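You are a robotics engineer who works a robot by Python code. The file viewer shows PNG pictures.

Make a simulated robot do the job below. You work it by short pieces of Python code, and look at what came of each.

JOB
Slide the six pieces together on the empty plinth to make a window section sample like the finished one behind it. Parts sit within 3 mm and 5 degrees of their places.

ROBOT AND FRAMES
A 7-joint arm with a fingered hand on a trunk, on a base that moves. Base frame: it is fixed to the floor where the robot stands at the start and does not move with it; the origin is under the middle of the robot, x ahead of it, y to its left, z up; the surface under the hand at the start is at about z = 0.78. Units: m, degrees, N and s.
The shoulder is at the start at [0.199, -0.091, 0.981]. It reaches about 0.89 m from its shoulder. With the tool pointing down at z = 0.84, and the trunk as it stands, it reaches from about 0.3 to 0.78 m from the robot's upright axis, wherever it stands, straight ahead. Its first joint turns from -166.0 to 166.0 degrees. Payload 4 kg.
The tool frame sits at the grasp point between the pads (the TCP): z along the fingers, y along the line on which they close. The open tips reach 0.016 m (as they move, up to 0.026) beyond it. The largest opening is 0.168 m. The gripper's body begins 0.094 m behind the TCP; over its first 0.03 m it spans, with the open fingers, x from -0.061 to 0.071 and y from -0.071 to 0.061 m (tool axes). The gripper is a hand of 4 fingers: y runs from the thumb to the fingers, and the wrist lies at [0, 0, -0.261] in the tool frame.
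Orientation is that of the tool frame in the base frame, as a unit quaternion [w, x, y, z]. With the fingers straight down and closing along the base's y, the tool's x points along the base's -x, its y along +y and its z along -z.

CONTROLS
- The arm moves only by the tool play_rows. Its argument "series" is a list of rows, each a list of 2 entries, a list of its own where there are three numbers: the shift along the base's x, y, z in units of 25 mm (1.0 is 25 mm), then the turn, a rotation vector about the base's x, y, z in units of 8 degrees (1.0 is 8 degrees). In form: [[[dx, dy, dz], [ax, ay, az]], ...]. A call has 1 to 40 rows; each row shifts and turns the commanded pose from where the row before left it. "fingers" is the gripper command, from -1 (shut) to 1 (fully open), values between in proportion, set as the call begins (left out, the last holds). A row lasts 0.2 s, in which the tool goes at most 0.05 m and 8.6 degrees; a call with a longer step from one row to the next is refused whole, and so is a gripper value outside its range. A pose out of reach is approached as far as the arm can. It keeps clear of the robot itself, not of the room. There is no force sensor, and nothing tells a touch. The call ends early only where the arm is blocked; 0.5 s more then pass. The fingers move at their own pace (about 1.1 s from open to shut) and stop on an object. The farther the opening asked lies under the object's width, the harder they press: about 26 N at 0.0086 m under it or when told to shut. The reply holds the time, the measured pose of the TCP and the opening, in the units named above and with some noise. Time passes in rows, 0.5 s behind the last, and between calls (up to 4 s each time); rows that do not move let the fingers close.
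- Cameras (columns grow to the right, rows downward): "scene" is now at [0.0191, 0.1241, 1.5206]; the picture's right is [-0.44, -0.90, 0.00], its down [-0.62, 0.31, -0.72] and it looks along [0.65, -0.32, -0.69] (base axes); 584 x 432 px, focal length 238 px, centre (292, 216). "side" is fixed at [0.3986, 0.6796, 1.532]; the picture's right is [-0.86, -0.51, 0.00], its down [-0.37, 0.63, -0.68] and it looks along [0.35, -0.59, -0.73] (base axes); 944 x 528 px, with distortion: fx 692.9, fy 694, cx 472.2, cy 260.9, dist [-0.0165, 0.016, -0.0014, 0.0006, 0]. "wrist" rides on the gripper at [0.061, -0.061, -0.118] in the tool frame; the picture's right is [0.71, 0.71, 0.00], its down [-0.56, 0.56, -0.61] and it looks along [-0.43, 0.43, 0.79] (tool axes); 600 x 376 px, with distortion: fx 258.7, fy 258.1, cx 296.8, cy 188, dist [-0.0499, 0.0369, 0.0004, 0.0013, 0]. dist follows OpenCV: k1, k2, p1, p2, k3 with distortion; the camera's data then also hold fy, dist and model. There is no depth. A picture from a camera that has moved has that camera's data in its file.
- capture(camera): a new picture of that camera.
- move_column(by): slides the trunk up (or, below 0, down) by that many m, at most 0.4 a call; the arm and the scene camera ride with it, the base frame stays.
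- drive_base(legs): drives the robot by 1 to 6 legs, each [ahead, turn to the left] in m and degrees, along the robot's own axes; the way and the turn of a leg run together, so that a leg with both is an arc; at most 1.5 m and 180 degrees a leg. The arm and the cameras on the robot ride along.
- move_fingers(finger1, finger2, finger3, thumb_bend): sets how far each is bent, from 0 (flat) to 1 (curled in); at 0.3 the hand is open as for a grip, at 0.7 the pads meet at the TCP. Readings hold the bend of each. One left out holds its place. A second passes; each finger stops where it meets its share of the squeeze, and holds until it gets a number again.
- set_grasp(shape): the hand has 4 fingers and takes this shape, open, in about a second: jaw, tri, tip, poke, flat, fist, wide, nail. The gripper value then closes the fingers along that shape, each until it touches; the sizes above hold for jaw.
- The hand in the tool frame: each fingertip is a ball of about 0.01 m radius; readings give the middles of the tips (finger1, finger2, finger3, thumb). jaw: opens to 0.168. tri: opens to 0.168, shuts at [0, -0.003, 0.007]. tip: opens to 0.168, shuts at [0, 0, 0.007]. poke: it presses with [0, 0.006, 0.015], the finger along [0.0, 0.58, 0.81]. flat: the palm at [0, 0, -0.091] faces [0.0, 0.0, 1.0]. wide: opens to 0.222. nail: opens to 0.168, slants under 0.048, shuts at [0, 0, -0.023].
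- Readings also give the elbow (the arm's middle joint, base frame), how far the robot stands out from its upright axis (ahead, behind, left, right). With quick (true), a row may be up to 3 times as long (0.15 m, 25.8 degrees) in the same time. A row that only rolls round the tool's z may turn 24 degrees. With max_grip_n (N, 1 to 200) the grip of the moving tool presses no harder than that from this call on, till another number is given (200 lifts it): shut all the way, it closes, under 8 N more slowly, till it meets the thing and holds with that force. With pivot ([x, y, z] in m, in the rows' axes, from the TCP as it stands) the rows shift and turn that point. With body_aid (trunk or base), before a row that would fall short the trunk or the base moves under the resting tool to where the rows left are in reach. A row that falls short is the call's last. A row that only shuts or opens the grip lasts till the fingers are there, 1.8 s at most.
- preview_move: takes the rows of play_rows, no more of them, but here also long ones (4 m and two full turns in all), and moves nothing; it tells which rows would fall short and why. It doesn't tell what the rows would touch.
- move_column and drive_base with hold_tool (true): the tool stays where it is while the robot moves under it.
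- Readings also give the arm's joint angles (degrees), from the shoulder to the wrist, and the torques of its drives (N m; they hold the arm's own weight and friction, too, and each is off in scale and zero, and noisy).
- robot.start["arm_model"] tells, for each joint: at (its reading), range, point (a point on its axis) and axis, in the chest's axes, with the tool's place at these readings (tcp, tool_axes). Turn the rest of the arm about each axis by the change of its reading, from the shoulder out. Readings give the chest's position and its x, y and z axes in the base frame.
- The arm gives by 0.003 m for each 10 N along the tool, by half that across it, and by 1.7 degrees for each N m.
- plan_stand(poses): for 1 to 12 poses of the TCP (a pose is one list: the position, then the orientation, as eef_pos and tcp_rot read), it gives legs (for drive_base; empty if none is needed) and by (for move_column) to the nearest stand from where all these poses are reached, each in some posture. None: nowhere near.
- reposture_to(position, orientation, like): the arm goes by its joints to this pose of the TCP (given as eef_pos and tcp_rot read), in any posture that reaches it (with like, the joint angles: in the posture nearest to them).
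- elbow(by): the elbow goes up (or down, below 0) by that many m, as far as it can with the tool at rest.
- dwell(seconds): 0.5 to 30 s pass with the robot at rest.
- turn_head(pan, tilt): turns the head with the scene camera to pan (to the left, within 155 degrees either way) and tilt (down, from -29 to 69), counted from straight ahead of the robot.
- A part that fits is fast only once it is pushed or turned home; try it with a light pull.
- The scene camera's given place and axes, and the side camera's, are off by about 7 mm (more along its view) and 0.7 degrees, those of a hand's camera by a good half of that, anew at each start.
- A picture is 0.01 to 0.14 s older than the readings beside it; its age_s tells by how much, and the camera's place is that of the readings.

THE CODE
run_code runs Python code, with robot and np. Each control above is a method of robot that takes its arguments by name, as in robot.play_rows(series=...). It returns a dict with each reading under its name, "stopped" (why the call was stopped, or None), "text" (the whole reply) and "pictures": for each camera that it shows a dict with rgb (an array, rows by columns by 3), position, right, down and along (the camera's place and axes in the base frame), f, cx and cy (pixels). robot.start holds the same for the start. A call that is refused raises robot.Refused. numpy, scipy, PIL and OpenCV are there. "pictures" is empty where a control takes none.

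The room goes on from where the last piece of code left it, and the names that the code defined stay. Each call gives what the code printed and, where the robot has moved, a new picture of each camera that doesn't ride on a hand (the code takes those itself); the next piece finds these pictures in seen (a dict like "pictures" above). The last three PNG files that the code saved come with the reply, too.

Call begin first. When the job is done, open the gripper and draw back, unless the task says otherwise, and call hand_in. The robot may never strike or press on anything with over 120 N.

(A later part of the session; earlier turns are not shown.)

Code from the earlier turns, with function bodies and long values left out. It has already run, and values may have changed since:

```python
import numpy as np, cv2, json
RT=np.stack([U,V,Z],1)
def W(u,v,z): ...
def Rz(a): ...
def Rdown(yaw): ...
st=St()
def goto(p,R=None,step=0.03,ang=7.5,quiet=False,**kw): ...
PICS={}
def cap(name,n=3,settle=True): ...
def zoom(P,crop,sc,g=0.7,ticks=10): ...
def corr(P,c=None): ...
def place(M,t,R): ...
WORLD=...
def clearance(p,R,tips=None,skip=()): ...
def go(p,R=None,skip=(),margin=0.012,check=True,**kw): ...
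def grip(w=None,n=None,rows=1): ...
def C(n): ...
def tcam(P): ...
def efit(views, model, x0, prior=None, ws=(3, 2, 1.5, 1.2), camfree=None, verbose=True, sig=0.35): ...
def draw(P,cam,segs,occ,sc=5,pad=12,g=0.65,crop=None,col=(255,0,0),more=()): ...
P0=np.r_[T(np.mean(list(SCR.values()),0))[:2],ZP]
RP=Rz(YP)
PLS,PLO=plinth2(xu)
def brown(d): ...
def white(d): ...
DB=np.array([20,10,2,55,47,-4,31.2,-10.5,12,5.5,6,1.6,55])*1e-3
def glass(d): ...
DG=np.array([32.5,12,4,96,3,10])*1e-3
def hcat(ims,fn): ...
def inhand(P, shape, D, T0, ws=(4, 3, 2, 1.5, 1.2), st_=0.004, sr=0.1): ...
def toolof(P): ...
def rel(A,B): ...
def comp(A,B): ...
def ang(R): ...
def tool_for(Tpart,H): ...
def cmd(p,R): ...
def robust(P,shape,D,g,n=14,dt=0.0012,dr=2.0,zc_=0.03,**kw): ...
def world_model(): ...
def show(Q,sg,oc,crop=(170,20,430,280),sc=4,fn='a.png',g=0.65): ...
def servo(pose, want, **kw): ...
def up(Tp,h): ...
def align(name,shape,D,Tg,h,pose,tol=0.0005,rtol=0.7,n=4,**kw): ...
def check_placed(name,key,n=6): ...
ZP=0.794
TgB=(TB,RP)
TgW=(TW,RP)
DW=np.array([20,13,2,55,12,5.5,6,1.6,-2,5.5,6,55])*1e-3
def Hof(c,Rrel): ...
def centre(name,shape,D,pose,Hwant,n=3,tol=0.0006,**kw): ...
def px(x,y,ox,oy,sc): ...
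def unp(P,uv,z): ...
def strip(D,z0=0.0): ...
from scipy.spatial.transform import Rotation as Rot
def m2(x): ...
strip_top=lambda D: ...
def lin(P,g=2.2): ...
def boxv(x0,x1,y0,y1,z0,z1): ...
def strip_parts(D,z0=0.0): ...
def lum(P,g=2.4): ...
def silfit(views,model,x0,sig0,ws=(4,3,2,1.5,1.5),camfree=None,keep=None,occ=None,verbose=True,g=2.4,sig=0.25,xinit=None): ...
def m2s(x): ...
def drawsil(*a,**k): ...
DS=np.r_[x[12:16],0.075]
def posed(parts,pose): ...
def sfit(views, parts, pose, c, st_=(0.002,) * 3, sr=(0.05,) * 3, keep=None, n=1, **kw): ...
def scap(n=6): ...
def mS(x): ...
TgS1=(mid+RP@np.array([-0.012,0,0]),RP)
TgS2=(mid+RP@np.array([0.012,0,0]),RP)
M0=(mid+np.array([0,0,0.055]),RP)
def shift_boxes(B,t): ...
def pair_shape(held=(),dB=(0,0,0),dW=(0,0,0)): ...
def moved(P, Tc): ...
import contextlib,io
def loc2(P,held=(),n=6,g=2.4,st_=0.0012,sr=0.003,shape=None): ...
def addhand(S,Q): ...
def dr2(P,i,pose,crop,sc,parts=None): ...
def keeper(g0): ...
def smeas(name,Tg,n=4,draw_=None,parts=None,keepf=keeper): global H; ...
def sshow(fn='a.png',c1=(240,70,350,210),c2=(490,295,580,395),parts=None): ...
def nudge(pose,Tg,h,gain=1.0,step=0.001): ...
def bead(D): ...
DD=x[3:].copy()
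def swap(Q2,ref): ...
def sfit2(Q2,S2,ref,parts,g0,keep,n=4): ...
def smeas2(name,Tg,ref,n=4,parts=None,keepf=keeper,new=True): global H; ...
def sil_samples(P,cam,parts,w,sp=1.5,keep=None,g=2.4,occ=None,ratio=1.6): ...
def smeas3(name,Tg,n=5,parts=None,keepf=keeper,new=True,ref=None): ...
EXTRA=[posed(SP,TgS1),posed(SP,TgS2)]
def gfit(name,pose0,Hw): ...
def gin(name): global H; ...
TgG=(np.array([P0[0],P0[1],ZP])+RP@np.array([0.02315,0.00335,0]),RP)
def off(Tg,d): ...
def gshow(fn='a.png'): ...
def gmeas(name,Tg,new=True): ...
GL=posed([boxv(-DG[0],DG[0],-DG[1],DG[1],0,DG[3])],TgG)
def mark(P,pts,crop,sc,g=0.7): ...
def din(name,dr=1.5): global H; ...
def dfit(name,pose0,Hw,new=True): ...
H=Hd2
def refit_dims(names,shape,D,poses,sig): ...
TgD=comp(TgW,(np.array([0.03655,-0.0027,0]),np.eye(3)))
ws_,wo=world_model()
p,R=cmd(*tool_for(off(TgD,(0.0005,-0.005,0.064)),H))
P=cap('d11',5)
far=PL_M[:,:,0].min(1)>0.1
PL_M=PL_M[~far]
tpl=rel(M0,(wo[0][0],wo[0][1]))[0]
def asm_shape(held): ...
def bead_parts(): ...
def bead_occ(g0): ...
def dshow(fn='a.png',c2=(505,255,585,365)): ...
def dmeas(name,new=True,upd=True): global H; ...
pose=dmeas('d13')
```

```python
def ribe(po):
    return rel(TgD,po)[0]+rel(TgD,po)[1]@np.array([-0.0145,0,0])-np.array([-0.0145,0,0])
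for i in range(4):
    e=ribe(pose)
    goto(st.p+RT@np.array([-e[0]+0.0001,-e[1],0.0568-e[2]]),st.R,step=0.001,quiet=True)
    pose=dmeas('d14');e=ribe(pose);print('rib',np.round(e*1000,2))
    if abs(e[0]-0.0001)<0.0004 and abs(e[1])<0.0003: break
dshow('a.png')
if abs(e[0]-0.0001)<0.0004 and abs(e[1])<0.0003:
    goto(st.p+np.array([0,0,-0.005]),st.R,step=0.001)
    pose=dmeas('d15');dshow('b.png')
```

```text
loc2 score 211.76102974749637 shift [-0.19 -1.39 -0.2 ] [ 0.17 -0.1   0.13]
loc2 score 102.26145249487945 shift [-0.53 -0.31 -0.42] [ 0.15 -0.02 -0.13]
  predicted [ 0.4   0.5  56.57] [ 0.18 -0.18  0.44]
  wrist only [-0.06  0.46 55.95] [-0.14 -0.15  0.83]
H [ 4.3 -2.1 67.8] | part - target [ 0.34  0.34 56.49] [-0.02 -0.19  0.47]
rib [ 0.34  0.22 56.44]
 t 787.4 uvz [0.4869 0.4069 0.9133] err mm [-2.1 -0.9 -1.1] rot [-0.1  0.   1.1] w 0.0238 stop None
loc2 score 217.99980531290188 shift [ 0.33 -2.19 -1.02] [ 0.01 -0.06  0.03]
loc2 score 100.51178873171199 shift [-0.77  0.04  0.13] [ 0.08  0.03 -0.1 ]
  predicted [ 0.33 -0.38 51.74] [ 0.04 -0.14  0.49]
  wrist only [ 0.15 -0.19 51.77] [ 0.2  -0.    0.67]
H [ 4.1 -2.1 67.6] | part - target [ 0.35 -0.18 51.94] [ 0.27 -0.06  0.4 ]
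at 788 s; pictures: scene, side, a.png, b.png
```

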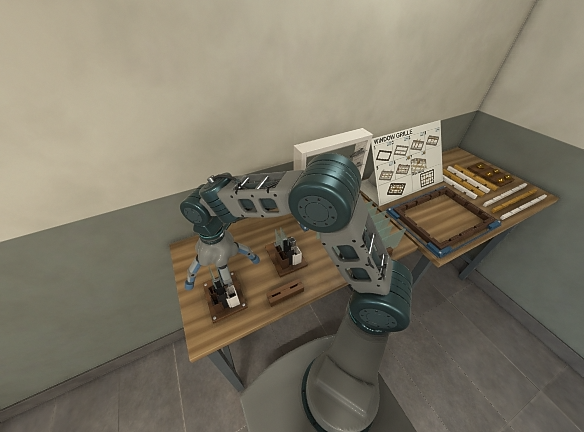

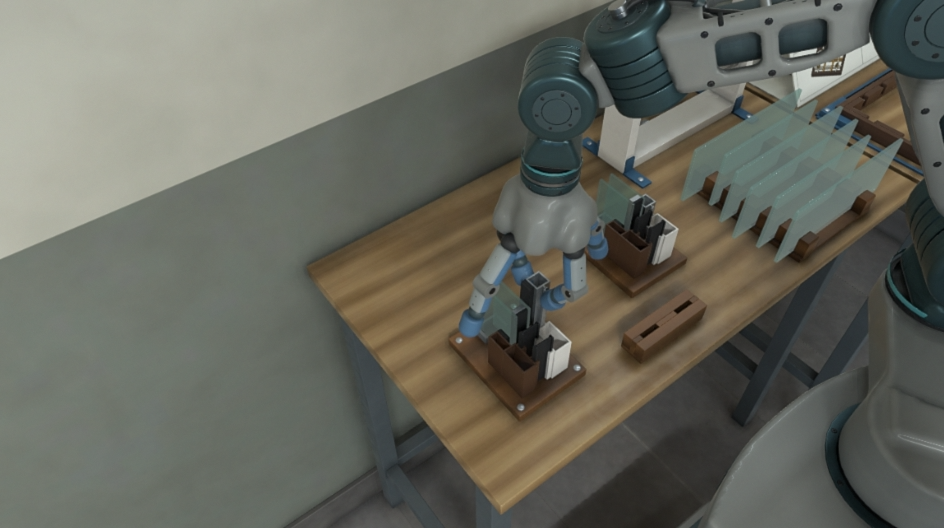

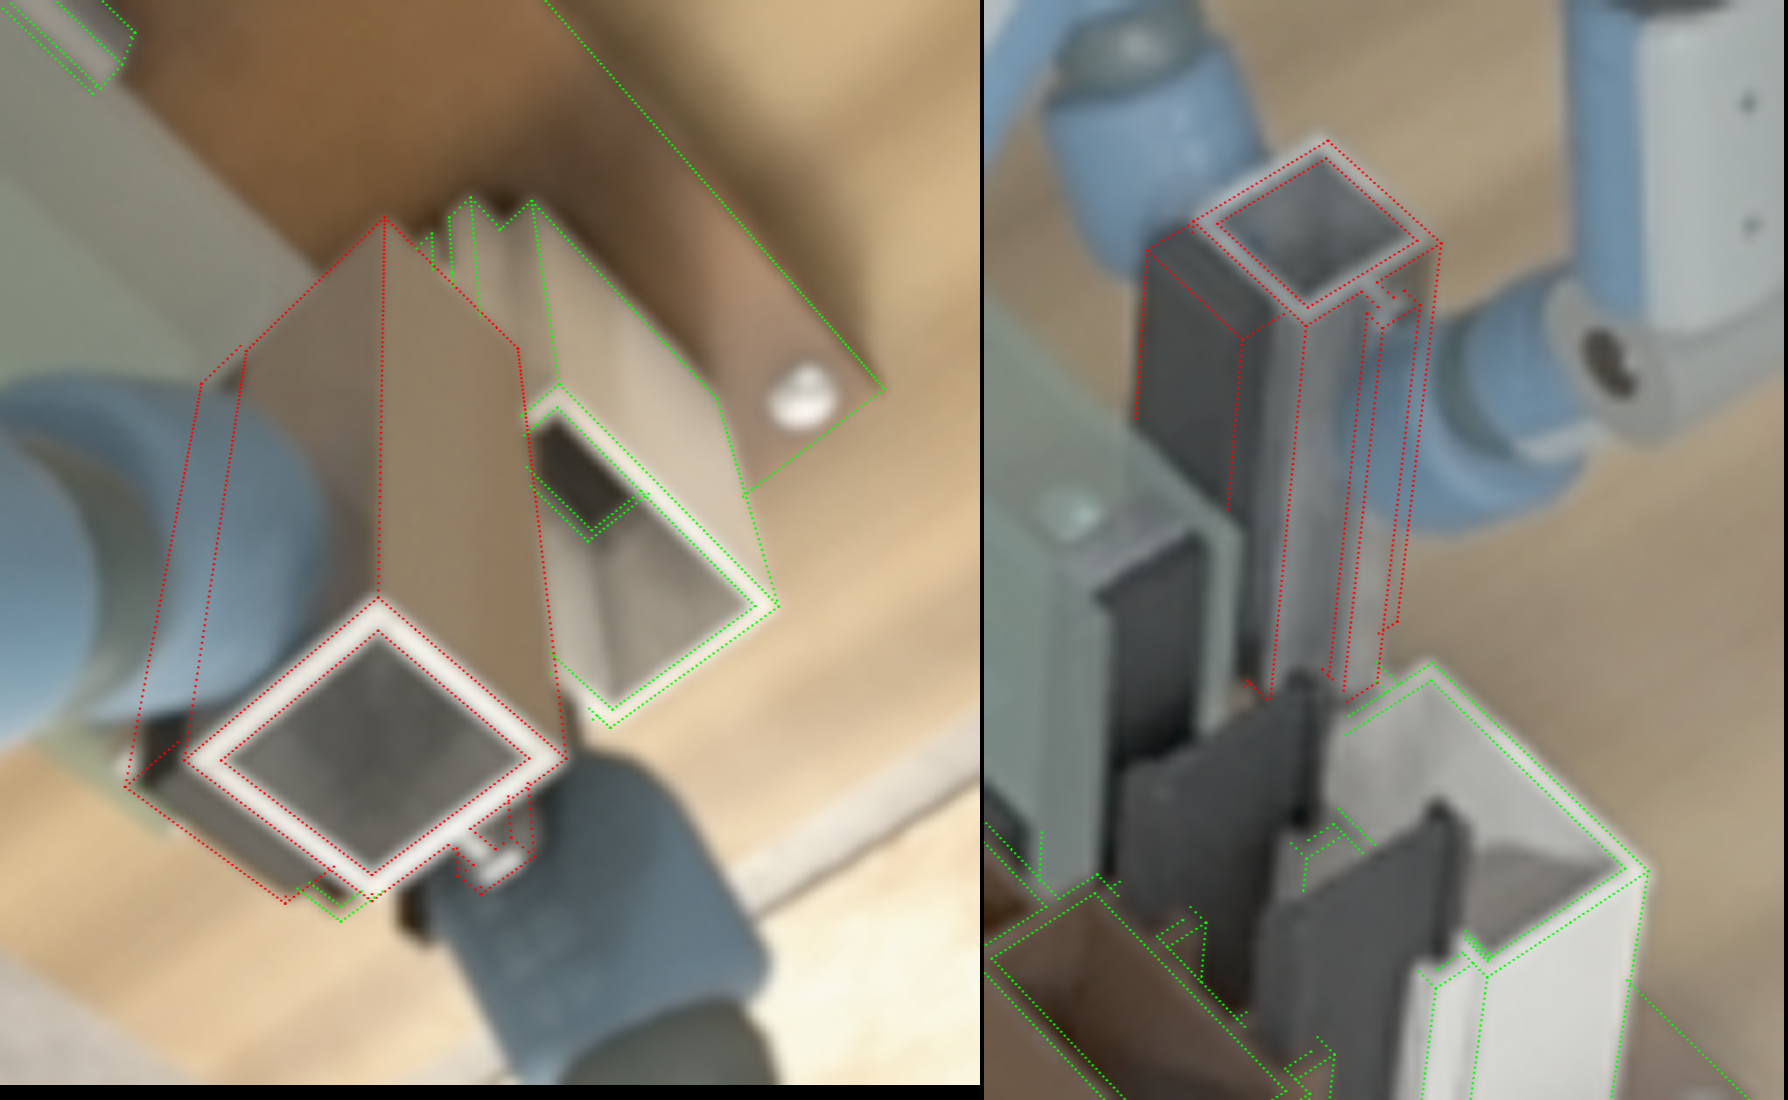

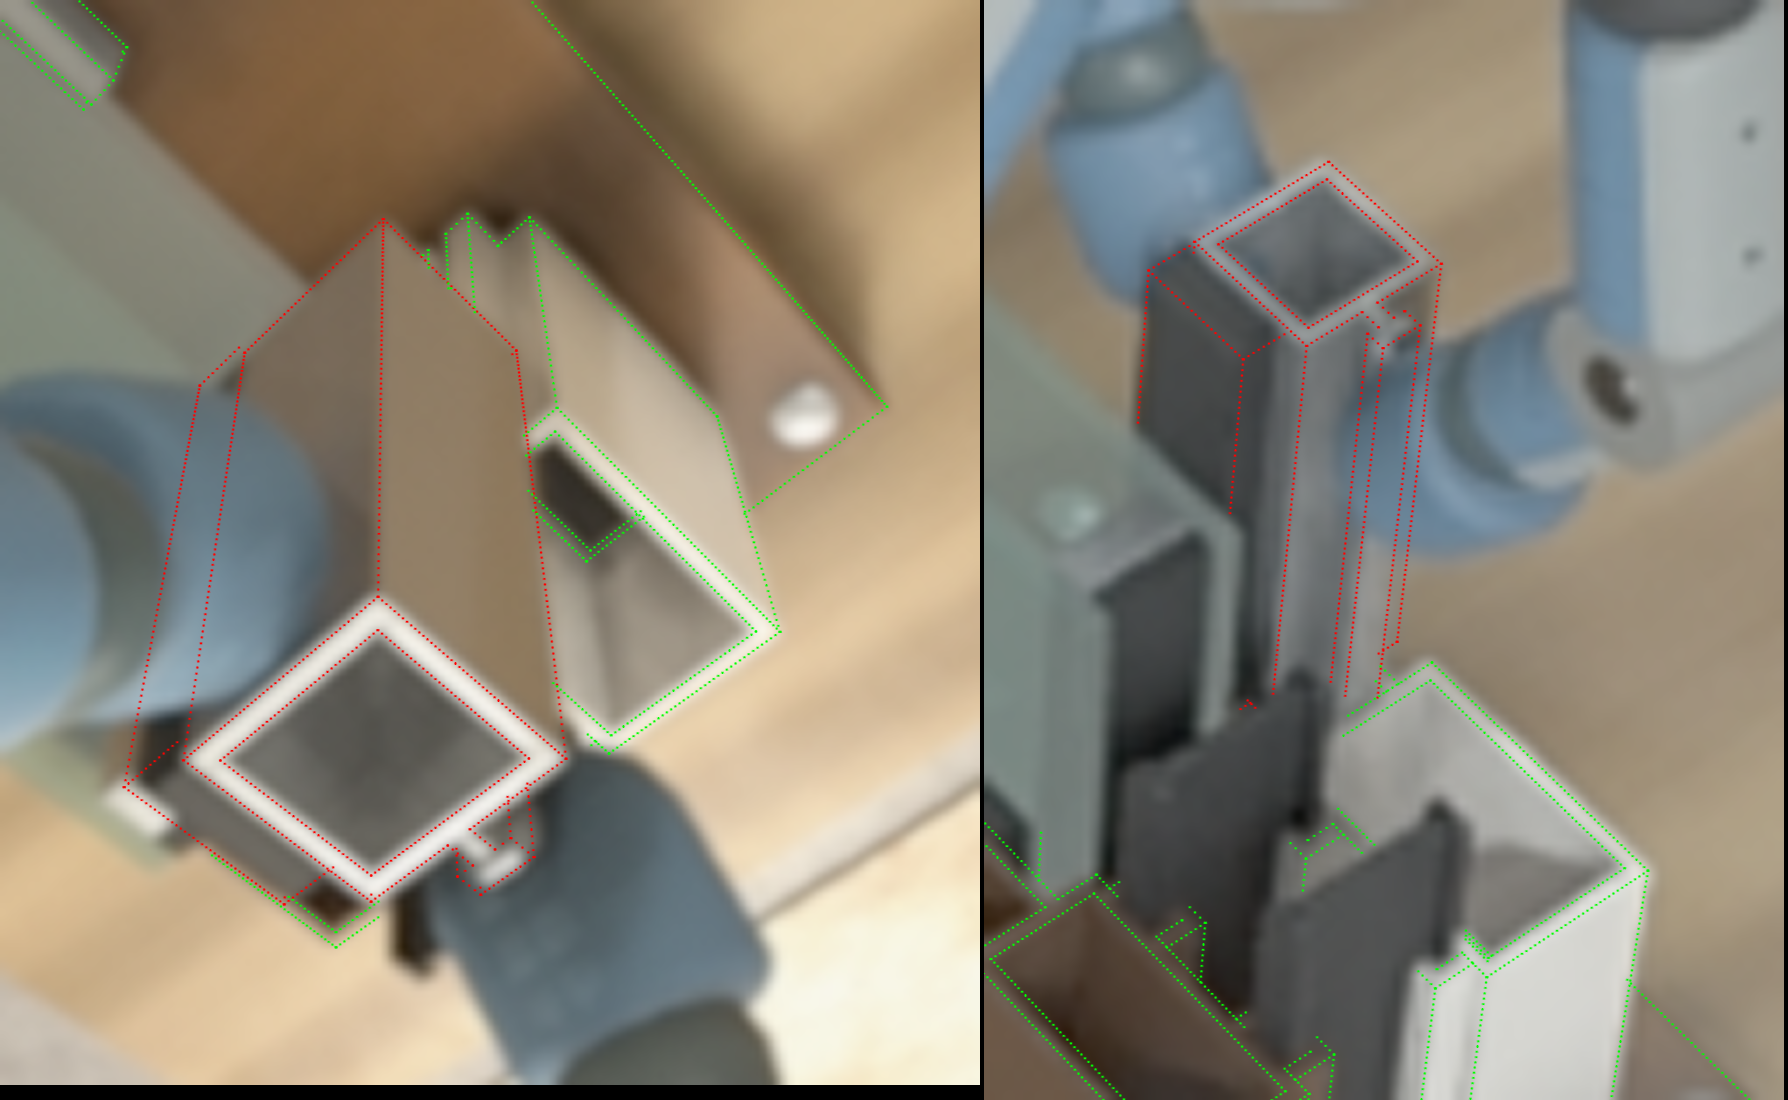

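```python
print('top in tool',comp(H,(np.array([0,0,DD[3]-0.01]),np.eye(3)))[0]*1000)
goto(st.p+np.array([0,0,-0.012]),st.R,step=0.002)
pose=dmeas('d16');e=rel(TgD,pose)
if e[0][2]<0.042:
    goto(st.p+np.array([0,0,-0.018]),st.R,step=0.002)
    pose=dmeas('d17');e=rel(TgD,pose)
    Q2=dmeas.last[0];print('TCP in plinth mm',(RP.T@(toolof(Q2)[0]-np.r_[P0[:2],ZP]))*1000)
dshow('a.png')
```

```text
top in tool [ 2.6691 -1.3629  5.288 ]
 t 789.5 uvz [0.4882 0.4067 0.9023] err mm [-0.7 -1.1 -0.1] rot [-0.1  0.   1.1] w 0.0238 stop None
loc2 score 214.74939410331325 shift [1.13 0.19 0.07] [ 0.06 -0.06 -0.  ]
loc2 score 101.01506268365173 shift [-0.7  -0.05 -0.05] [ 0.06 -0.01 -0.09]
  predicted [ 0.59  0.02 40.22] [ 0.32 -0.03  0.36]
  wrist only [ 0.13  0.17 39.44] [ 0.17 -0.09  0.61]
H [ 4.1 -2.  67.8] | part - target [ 0.47  0.03 40.  ] [ 0.27 -0.03  0.41]
 t 792.2 uvz [0.4876 0.4076 0.8838] err mm [-1.4 -0.3 -0.6] rot [-0.1  0.   1.1] w 0.0238 stop None
loc2 score 207.79376901006682 shift [-0.22 -0.93  0.58] [ 0.08 -0.02  0.11]
loc2 score 93.92860476058627 shift [-0.92  0.17  0.52] [ 0.13  0.02 -0.11]
  predicted [ 0.58  0.01 21.93] [ 0.18 -0.18  0.4 ]
  wrist only [ 0.18 -0.08 21.72] [0.01 0.02 0.73]
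H [ 4.3 -1.7 67.8] | part - target [ 0.3  -0.18 21.95] [0.01 0.07 0.63]
TCP in plinth mm [  1.259  -24.5339  89.8461]
at 793 s; pictures: scene, side, a.png
```

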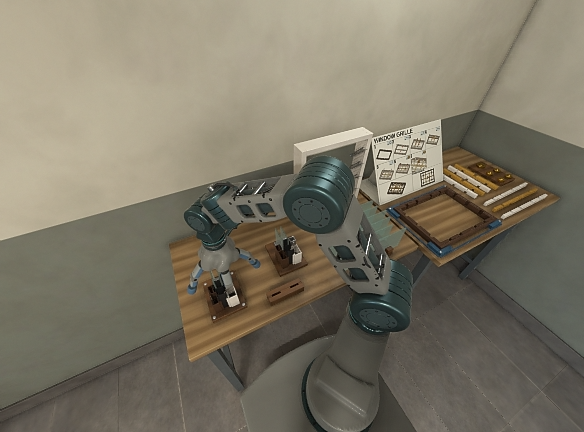

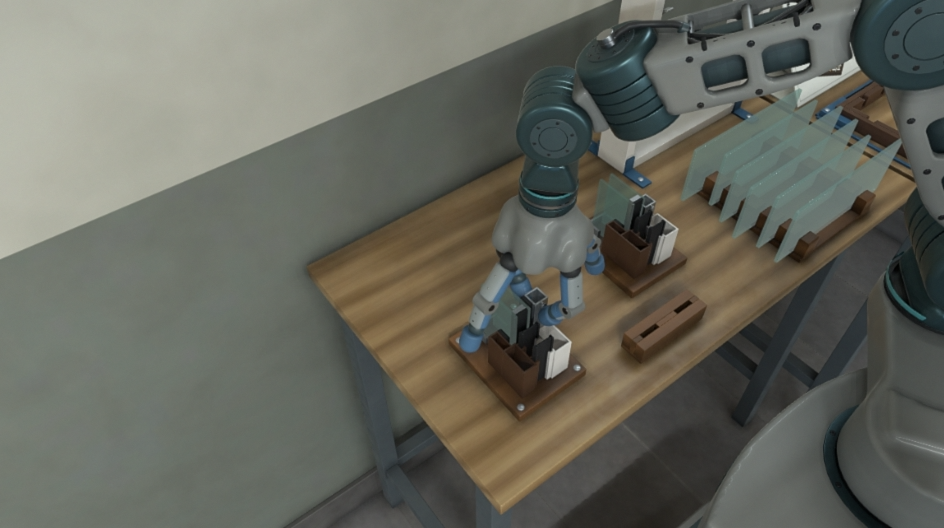

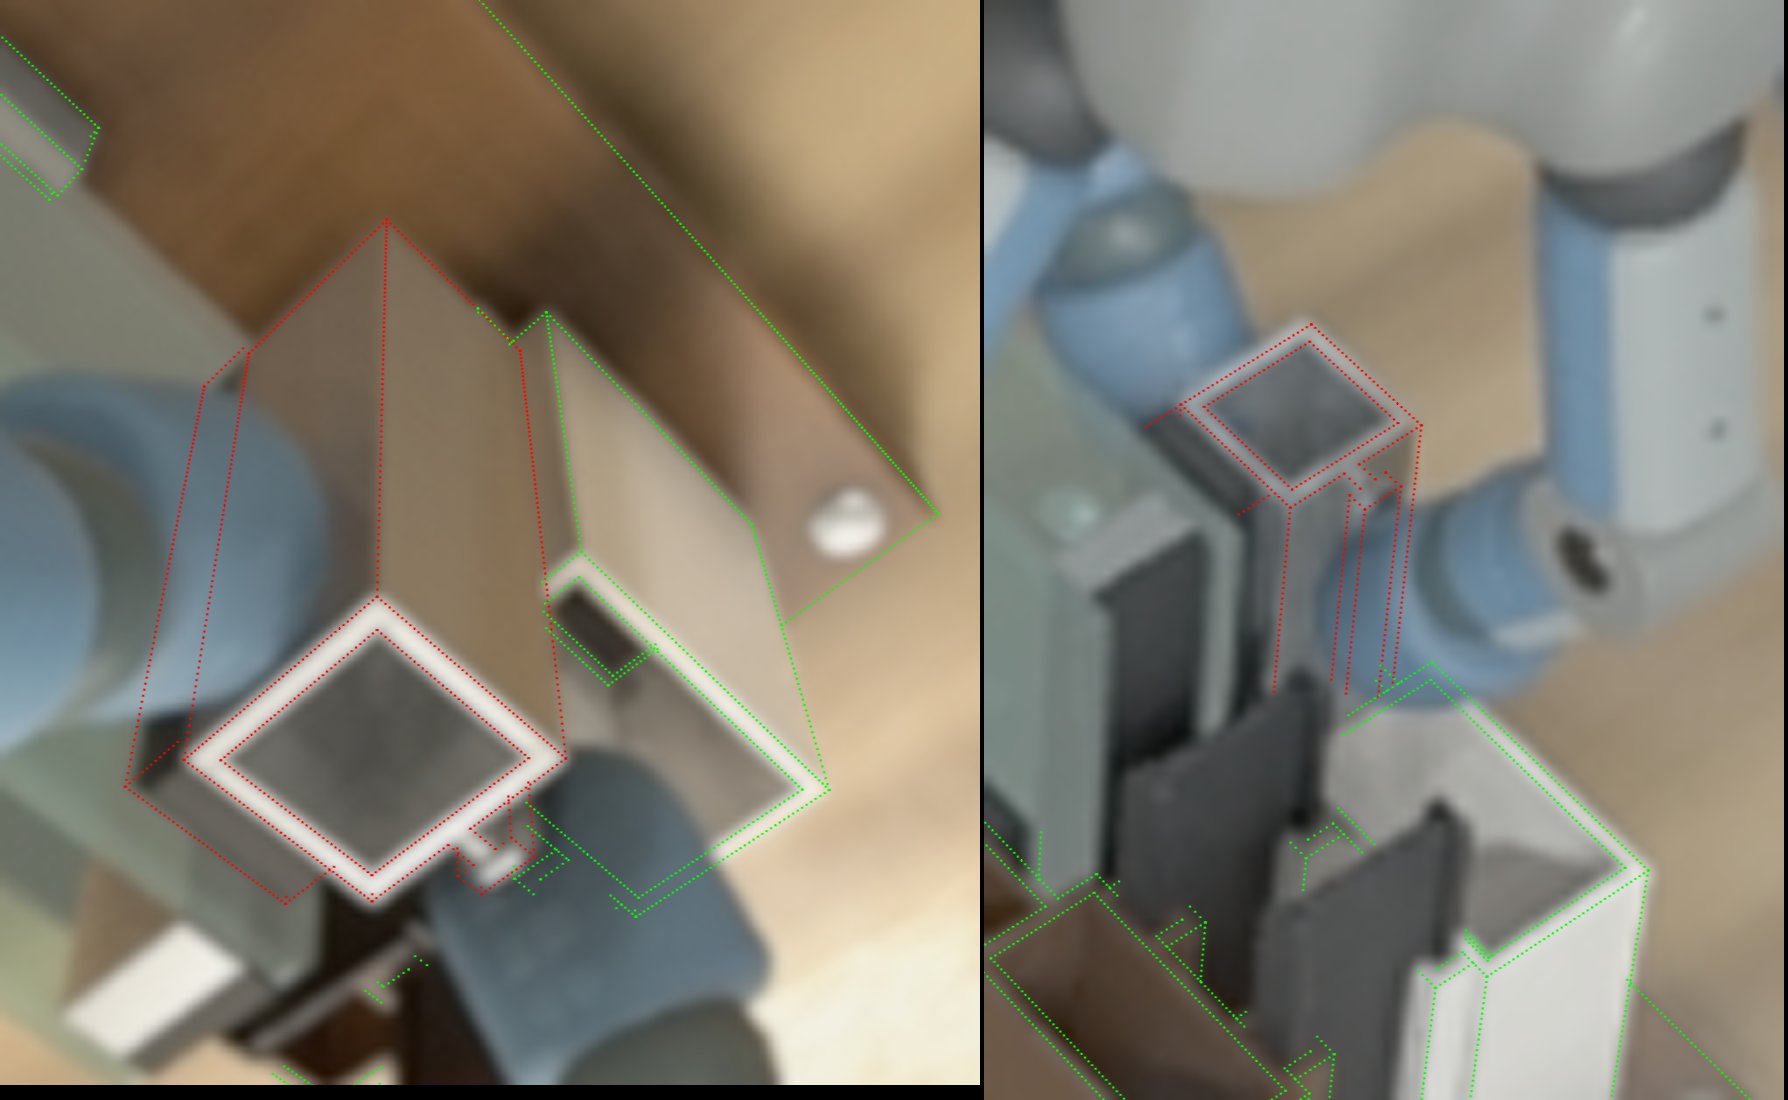

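```python
goto(st.p+np.array([0,0,0.006-e[0][2]]),st.R,step=0.002)
pose=dmeas('d18');e=rel(TgD,pose)
grip(0.040,14,rows=4)
print(st.r['fingertips'])
P=cap('d19',4)
hcat([zoom(PICS['d18'],(230,70,400,260),5,g=0.7),zoom(P,(230,70,400,260),5,g=0.7)],'a.png')
```

```text
t 794.7 uvz [0.488  0.4077 0.867 ] err mm [-0.9 -0.1 -1.4] rot [-0.1  0.   1.1] w 0.0238 stop None
loc2 score 195.78922850221397 shift [ 0.58 -1.1  -0.28] [ 0.1  -0.03  0.11]
loc2 score 81.78112592517856 shift [-1.22  0.44  1.1 ] [ 0.1   0.04 -0.13]
  predicted [ 0.05 -0.22  5.36] [-0.05  0.18  0.69]
  wrist only [-0.19  0.21  4.9 ] [0.13 0.13 0.61]
H [ 4.2 -1.8 67.7] | part - target [ 0.13 -0.12  5.48] [0.1  0.17 0.54]
grip 0.0411 [0.04, 0.6, 0.05, 0.6] [0.0001, 0.0303, 0.0063] [-0.0004, -0.0307, 0.0062]
[[0.1247, -0.0003, -0.0126], [0.0001, 0.0303, 0.0063], [-0.1233, 0.0001, -0.0132], [-0.0004, -0.0307, 0.0062]]
at 798 s; pictures: scene, side, a.png
```

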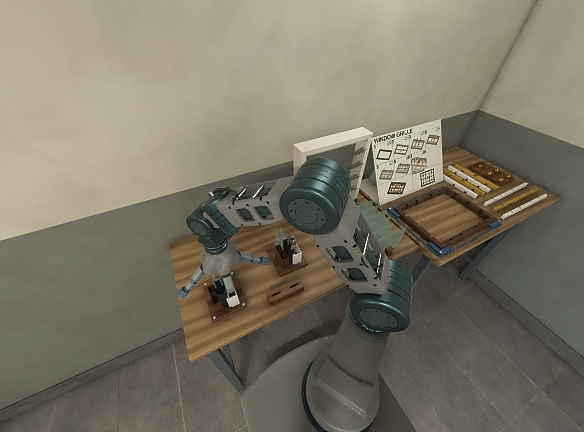

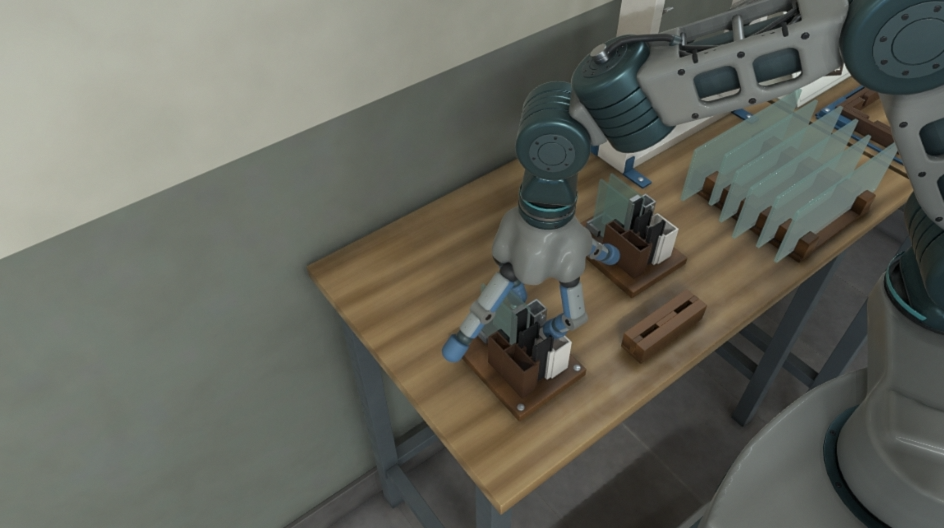

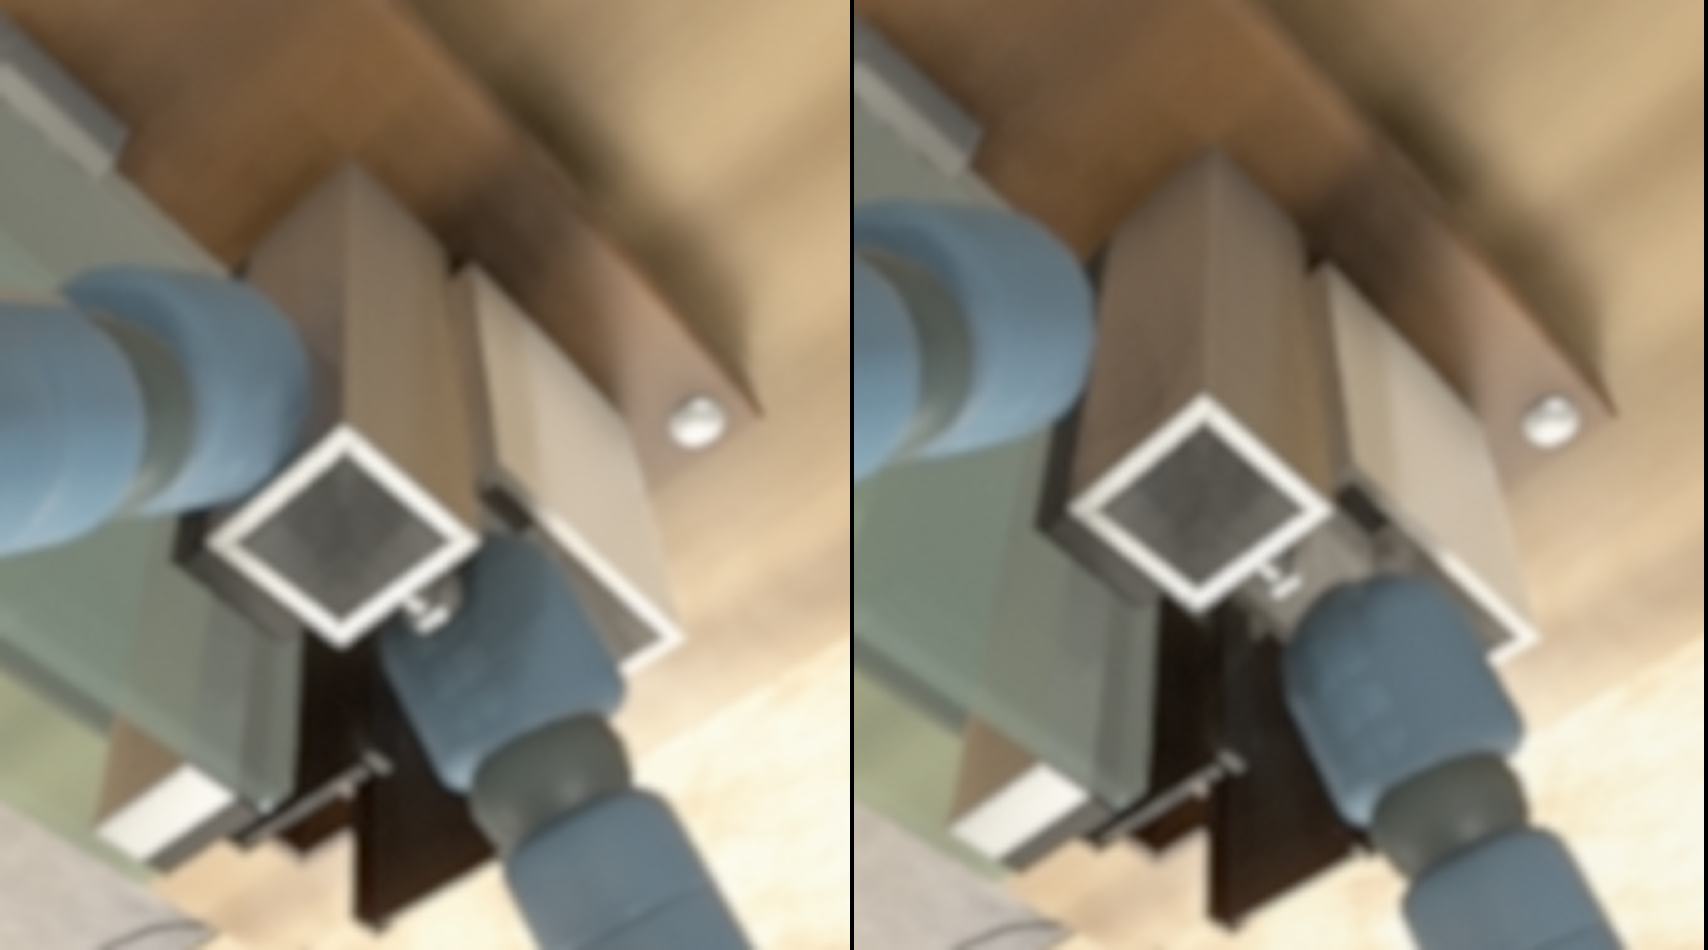

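```python
goto(st.p+RT@np.array([0,-0.002,0.002]),st.R,step=0.002,quiet=True)
goto(st.p+np.array([0,0,0.035]),st.R,step=0.005)
goto(st.p+np.array([0,0,0.045]),st.R,step=0.012)
WORLD['beadP']=(TgD[0][0],TgD[0][1],0.016,0.017,0,0.867)
grip(0.12,14,rows=2)
for nm,(u,v,yaw) in {'f1':(0.485,0.425,85),'f2':(0.485,0.435,-10),'f3':(0.48,0.44,-115)}.items():
    go(W(u,v,0.955),Rdown(yaw),step=0.012,ang=7)
    cap(nm,5)
hcat([zoom(PICS[n],(215,25,385,215),3.7,g=0.65) for n in ('f1','f2','f3')],'a.png')
```

```text
t 800.1 uvz [0.4871 0.4052 0.9043] err mm [-1.8 -0.6 -1.1] rot [-0.1  0.   1.1] w 0.0411 stop None
 t 801.3 uvz [0.4863 0.4051 0.9485] err mm [-2.6 -0.7 -1.9] rot [-0.1  0.   1.1] w 0.0411 stop None
grip 0.1202 [0.04, 0.42, 0.05, 0.41] [-0.0001, 0.0688, 0.0074] [0.0001, -0.0694, 0.0073]
 t 803.3 uvz [0.484  0.4252 0.9542] err mm [-1.   0.2 -0.8] rot [-0.1  0.4  0.9] w 0.1205 stop None
 t 807.1 uvz [0.4839 0.4364 0.9544] err mm [-1.1  1.4 -0.6] rot [0.1 0.  0.6] w 0.1206 stop None
 t 811.1 uvz [0.4771 0.4393 0.9542] err mm [-2.9 -0.7 -0.8] rot [-0.  -0.5  0.8] w 0.1206 stop None
at 812 s; pictures: scene, side, a.png
```

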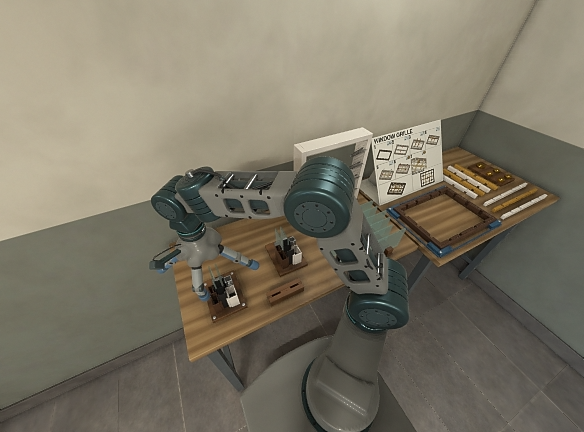

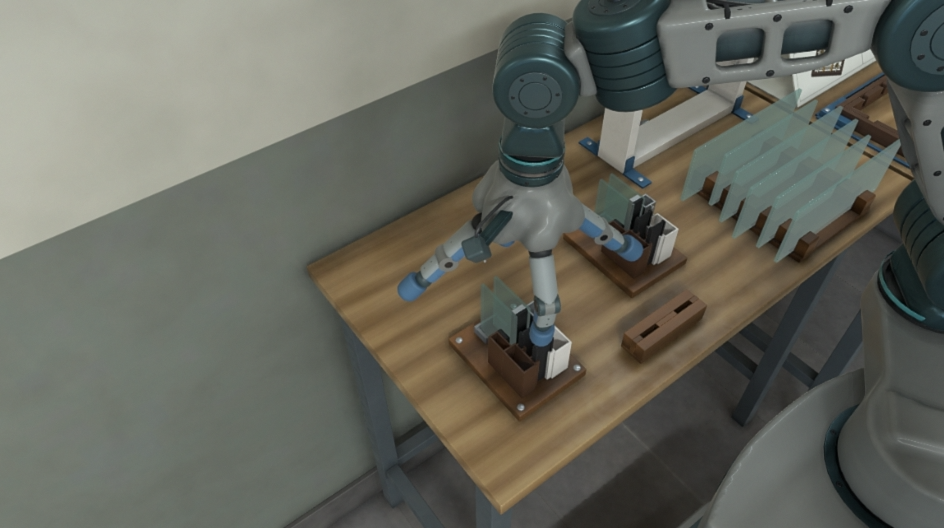

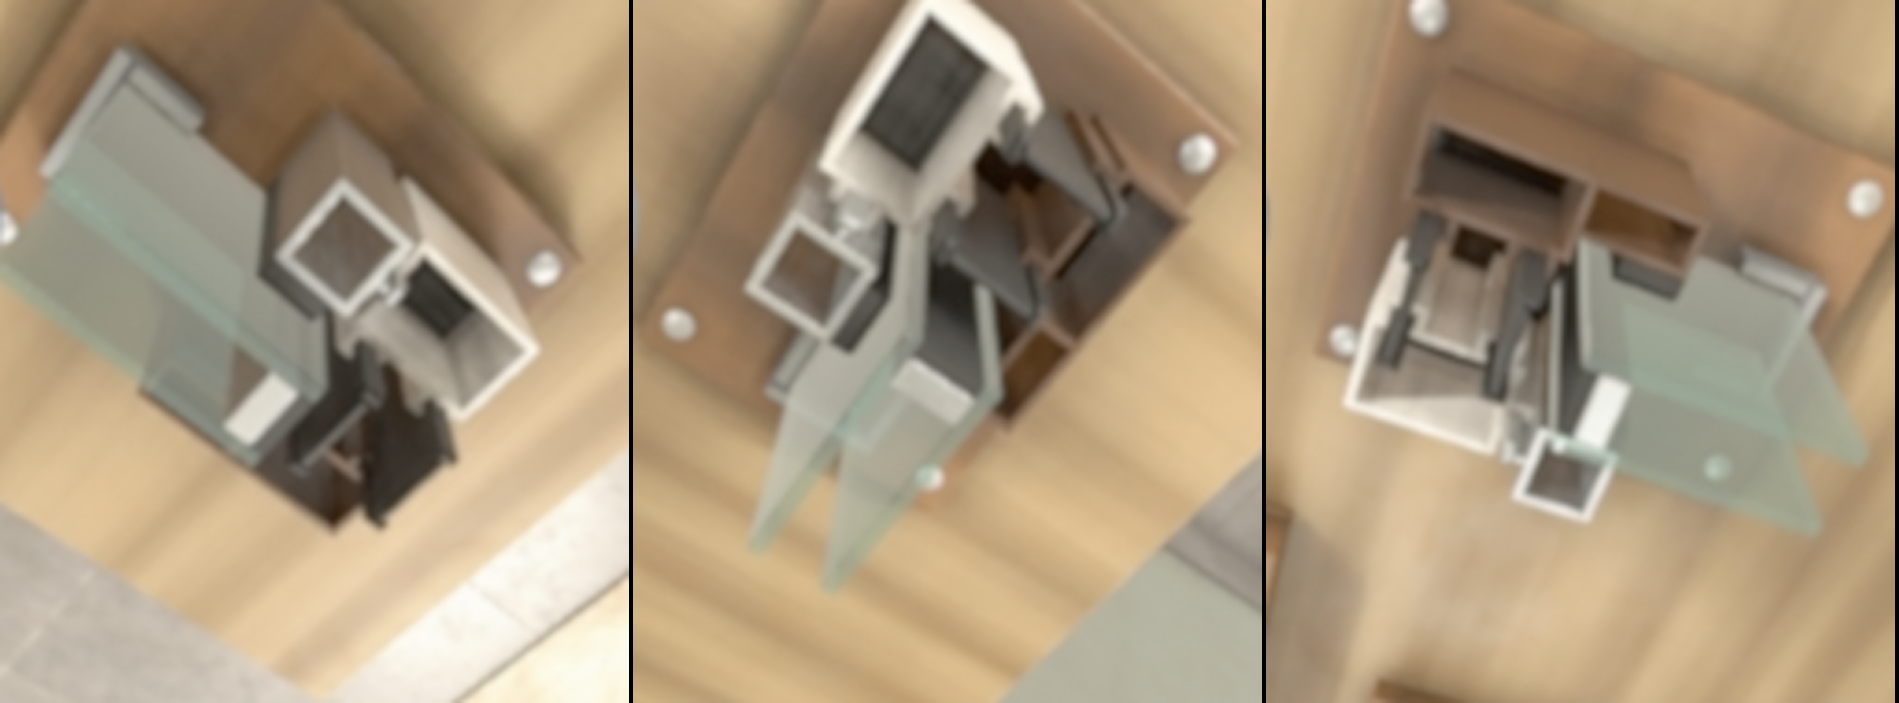

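```python
du,dv=0.5419-P0[0],0.1828-P0[1]
for nm,(u,v,yaw) in {'e3':(0.48,0.44,-115),'e2':(0.485,0.435,-10),'e1':(0.485,0.425,85)}.items():
    go(W(u+du,v+dv,0.955),Rdown(yaw),step=0.015,ang=7)
    cap(nm,5)
print(st.r['joint angles'])
hcat([zoom(PICS[n],(215,25,385,215),3.7,g=0.65) for n in ('e1','e2','e3')],'a.png')
```

```text
t 815.8 uvz [0.5299 0.1909 0.9554] err mm [-3.   0.7  0.4] rot [-0.1 -0.4  1. ] w 0.1206 stop None
 t 819.8 uvz [0.5355 0.1861 0.9541] err mm [-2.4  0.9 -0.9] rot [0.2 0.  1. ] w 0.1206 stop None
 t 823.6 uvz [0.5354 0.1753 0.9546] err mm [-2.5  0.1 -0.4] rot [0.  0.4 1.4] w 0.1206 stop None
[74.2, -84.5, 19.8, 92.4, -0.2, 68.2, -166.1]
at 824 s; pictures: scene, side, a.png
```

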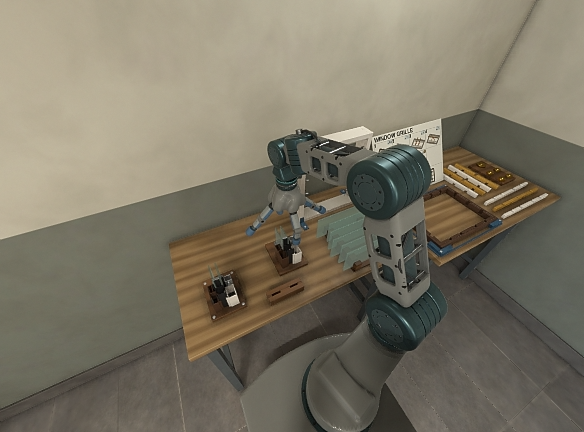

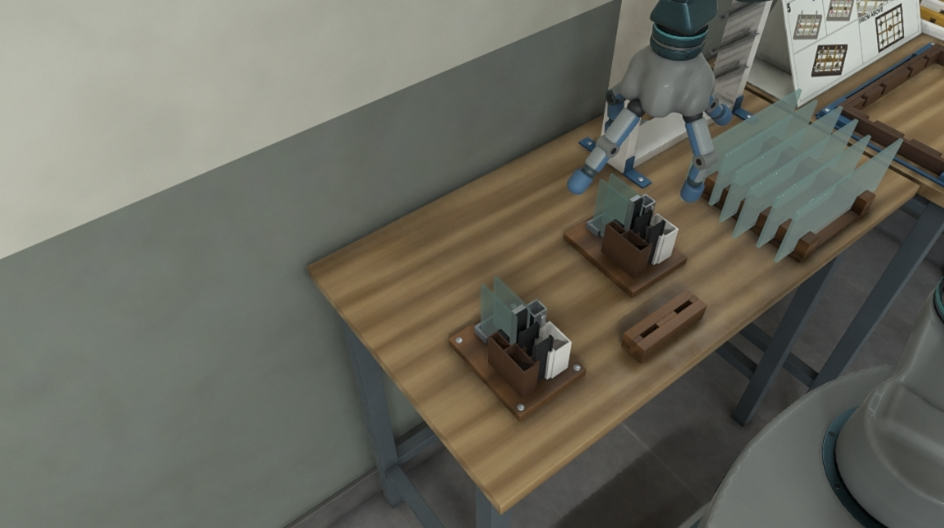

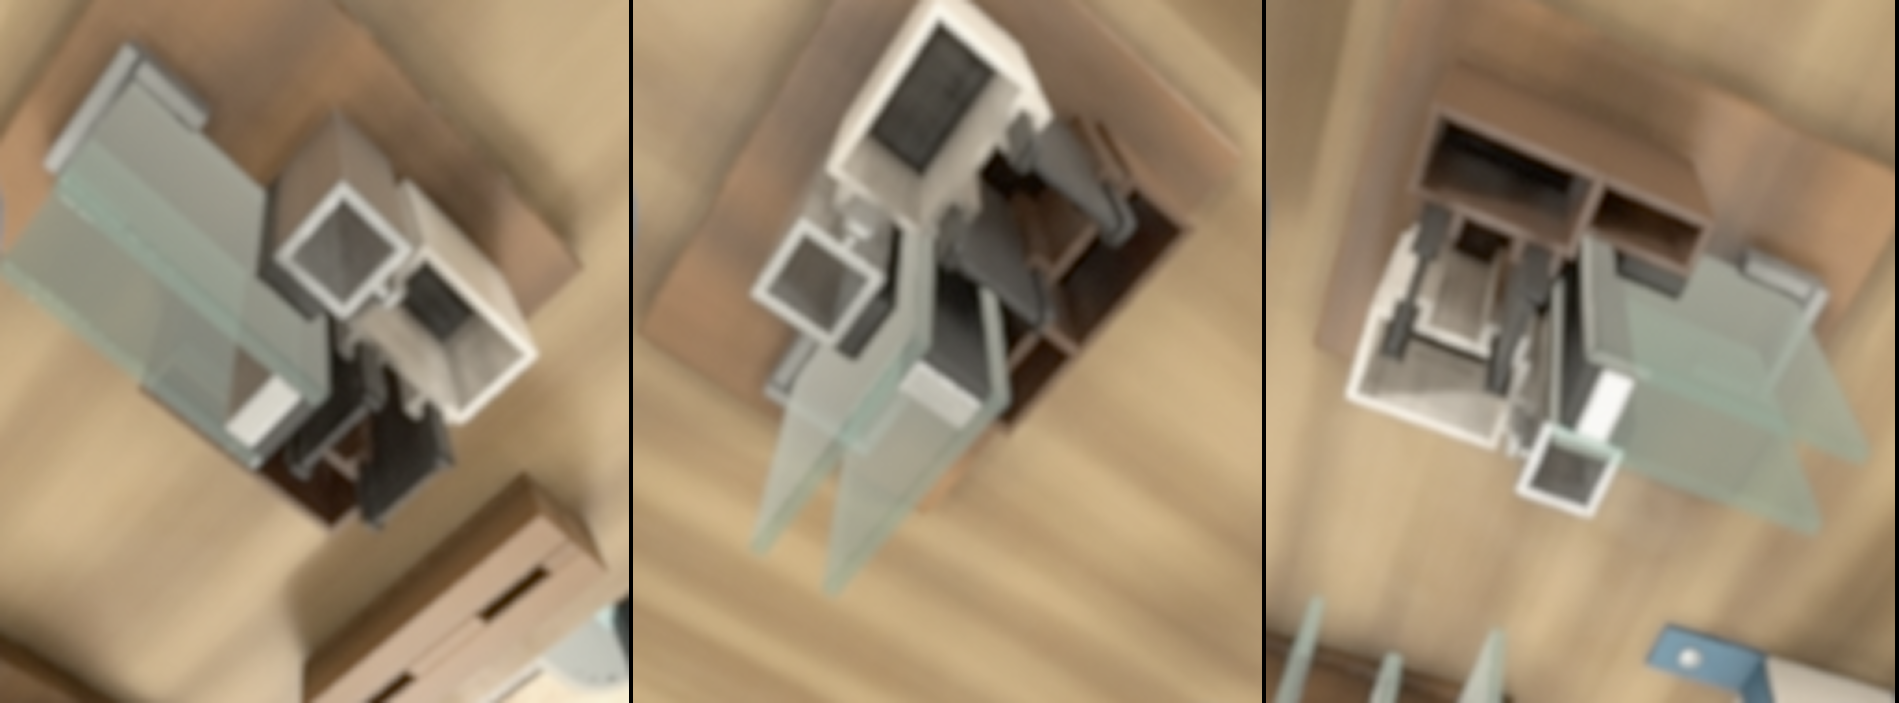

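```python
go(W(0.50,0.22,1.03),Rdown(40),step=0.015,ang=7)
go(W(0.42,0.20,1.08),Rdown(0),step=0.015,ang=7)
grip(0.168,14,rows=3)
parts6=[('brown',brown,DB,TgB),('white',white,DW,TgW),('strip1',strip,DS,TgS1),('strip2',strip,DS,TgS2),('glass',glass,DG,TgG),('bead',bead,DD,TgD)]
PLF=(np.r_[P0[:2],ZP],RP)
PLl=(place(PL_M,*M0)-PLF[0])@PLF[1]
def joint(names,base0):
    shapes=[sh(D_) for _,sh,D_,_ in parts6];rels=[rel(PLF,Tg) for *_,Tg in parts6];relp=rel(PLF,(wo[0][0],wo[0][1]))
    def m(x):
        base=(base0[0]+x[:3],base0[1]@Rot.from_rotvec([0,0,x[3]]).as_matrix())
        S=[place(PLl,*base)];bp=comp(base,relp);O=[(bp[0],bp[1],wo[0][2])]
        for i,((E,B),r_) in enumerate(zip(shapes,rels)):
            y=x[4+6*i:10+6*i];Rl=Rot.from_rotvec(y[3:]).as_matrix();c=np.array([0,0,0.04])
            po_=comp(base,(r_[0]+y[:3]+c-Rl@c,Rl));S.append(place(np.array(E),*po_));O.append((po_[0],po_[1],B))
        return np.concatenate(S),O
    x0=np.zeros(40);sg_=np.r_[0.002,0.002,0.0005,0.015,np.tile([0.0015,0.0015,0.002,0.015,0.015,0.02],6)]
    V=[lin(C(n),2.0) for n in names]
    x1=efit(V,lambda y:m(np.r_[y,np.zeros(36)]),np.zeros(4),(np.zeros(4),sg_[:4]),ws=(3,2,1.5),camfree=(0.001,0.002),verbose=False)
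    V2=[moved(P_,(c[3]-(c[2].T@tcam(P_)[2])@tcam(P_)[3] if False else c[3]-tcam(P_)[3],np.eye(3))) for P_,c in zip(V,efit.cams)]
    x0[:4]=x1
    x=efit(V2,m,x0,(x0,sg_),ws=(1.5,1.2,1.2),camfree=(0.0007,0.002))
    print(' base',np.round(base0[0]+x[:3],4),np.round(ang(base0[1])[2]+np.degrees(x[3]),2))
    return x,m,V2,efit.cams
xa,ma,Va,ca=joint(['f1','f2','f3'],PLF)
xb,mb,Vb,cb=joint(['e1','e2','e3'],(np.array([0.5419,0.1828,ZP]),Rz(-0.7)))
for i,(n_,*_) in enumerate(parts6):
    a=xa[4+6*i:10+6*i];b=xb[4+6*i:10+6*i]
    print('%-7s mine - sample: mm'%n_,np.round((a-b)[:3]*1000,1),'deg',np.round(np.degrees((a-b)[3:]),1),'| mine - nominal',np.round(a[:3]*1000,1))
sg,oc=ma(xa)
hcat([draw(P_,c,sg,oc,3.7,crop=(215,25,385,215),g=0.65) for P_,c in zip([C(n) for n in ('f1','f2','f3')],ca)],'a.png')
```

```text
t 826.1 uvz [0.4978 0.221  1.0292] err mm [-2.2  1.  -0.8] rot [0.2 0.3 0.9] w 0.1206 stop None
 t 828.2 uvz [0.4162 0.2008 1.0791] err mm [-3.8  0.8 -0.9] rot [0.4 0.3 0.7] w 0.1206 stop None
grip 0.1671 [0.04, 0.3, 0.05, 0.3] [-0.0007, 0.094, 0.0055] [-0.0004, -0.0929, 0.0073]
efit n [803, 983, 976] med|r| px 0.14
 base [0.4887 0.4326 0.7939] -0.1
efit n [812, 967, 963] med|r| px 0.14
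 base [0.5421 0.1841 0.7939] -1.46
brown   mine - sample: mm [ 1.   0.1 -0.5] deg [-0.1 -0.1 -0.2] | mine - nominal [ 0.8  0.1 -0.5]
white   mine - sample: mm [0.5 0.  0. ] deg [ 0.  -0.2 -0.4] | mine - nominal [ 0.3 -0.2  0. ]
strip1  mine - sample: mm [ 0.6 -0.1  0.3] deg [ 0.1 -0.9 -0.1] | mine - nominal [ 0.6 -0.3 -0.2]
strip2  mine - sample: mm [0.4 0.4 2.1] deg [-0.3 -0.1  0.3] | mine - nominal [ 0.5 -0.5  0.6]
glass   mine - sample: mm [ 1.  -0.5 -0.4] deg [ 0.   0.1 -0.3] | mine - nominal [ 0.9 -0.6 -0.4]
bead    mine - sample: mm [-0.3 -0.7 -0.1] deg [-0.1  0.2  0.1] | mine - nominal [-0.2 -0.7 -0.1]
at 829 s; pictures: scene, side, a.png
```

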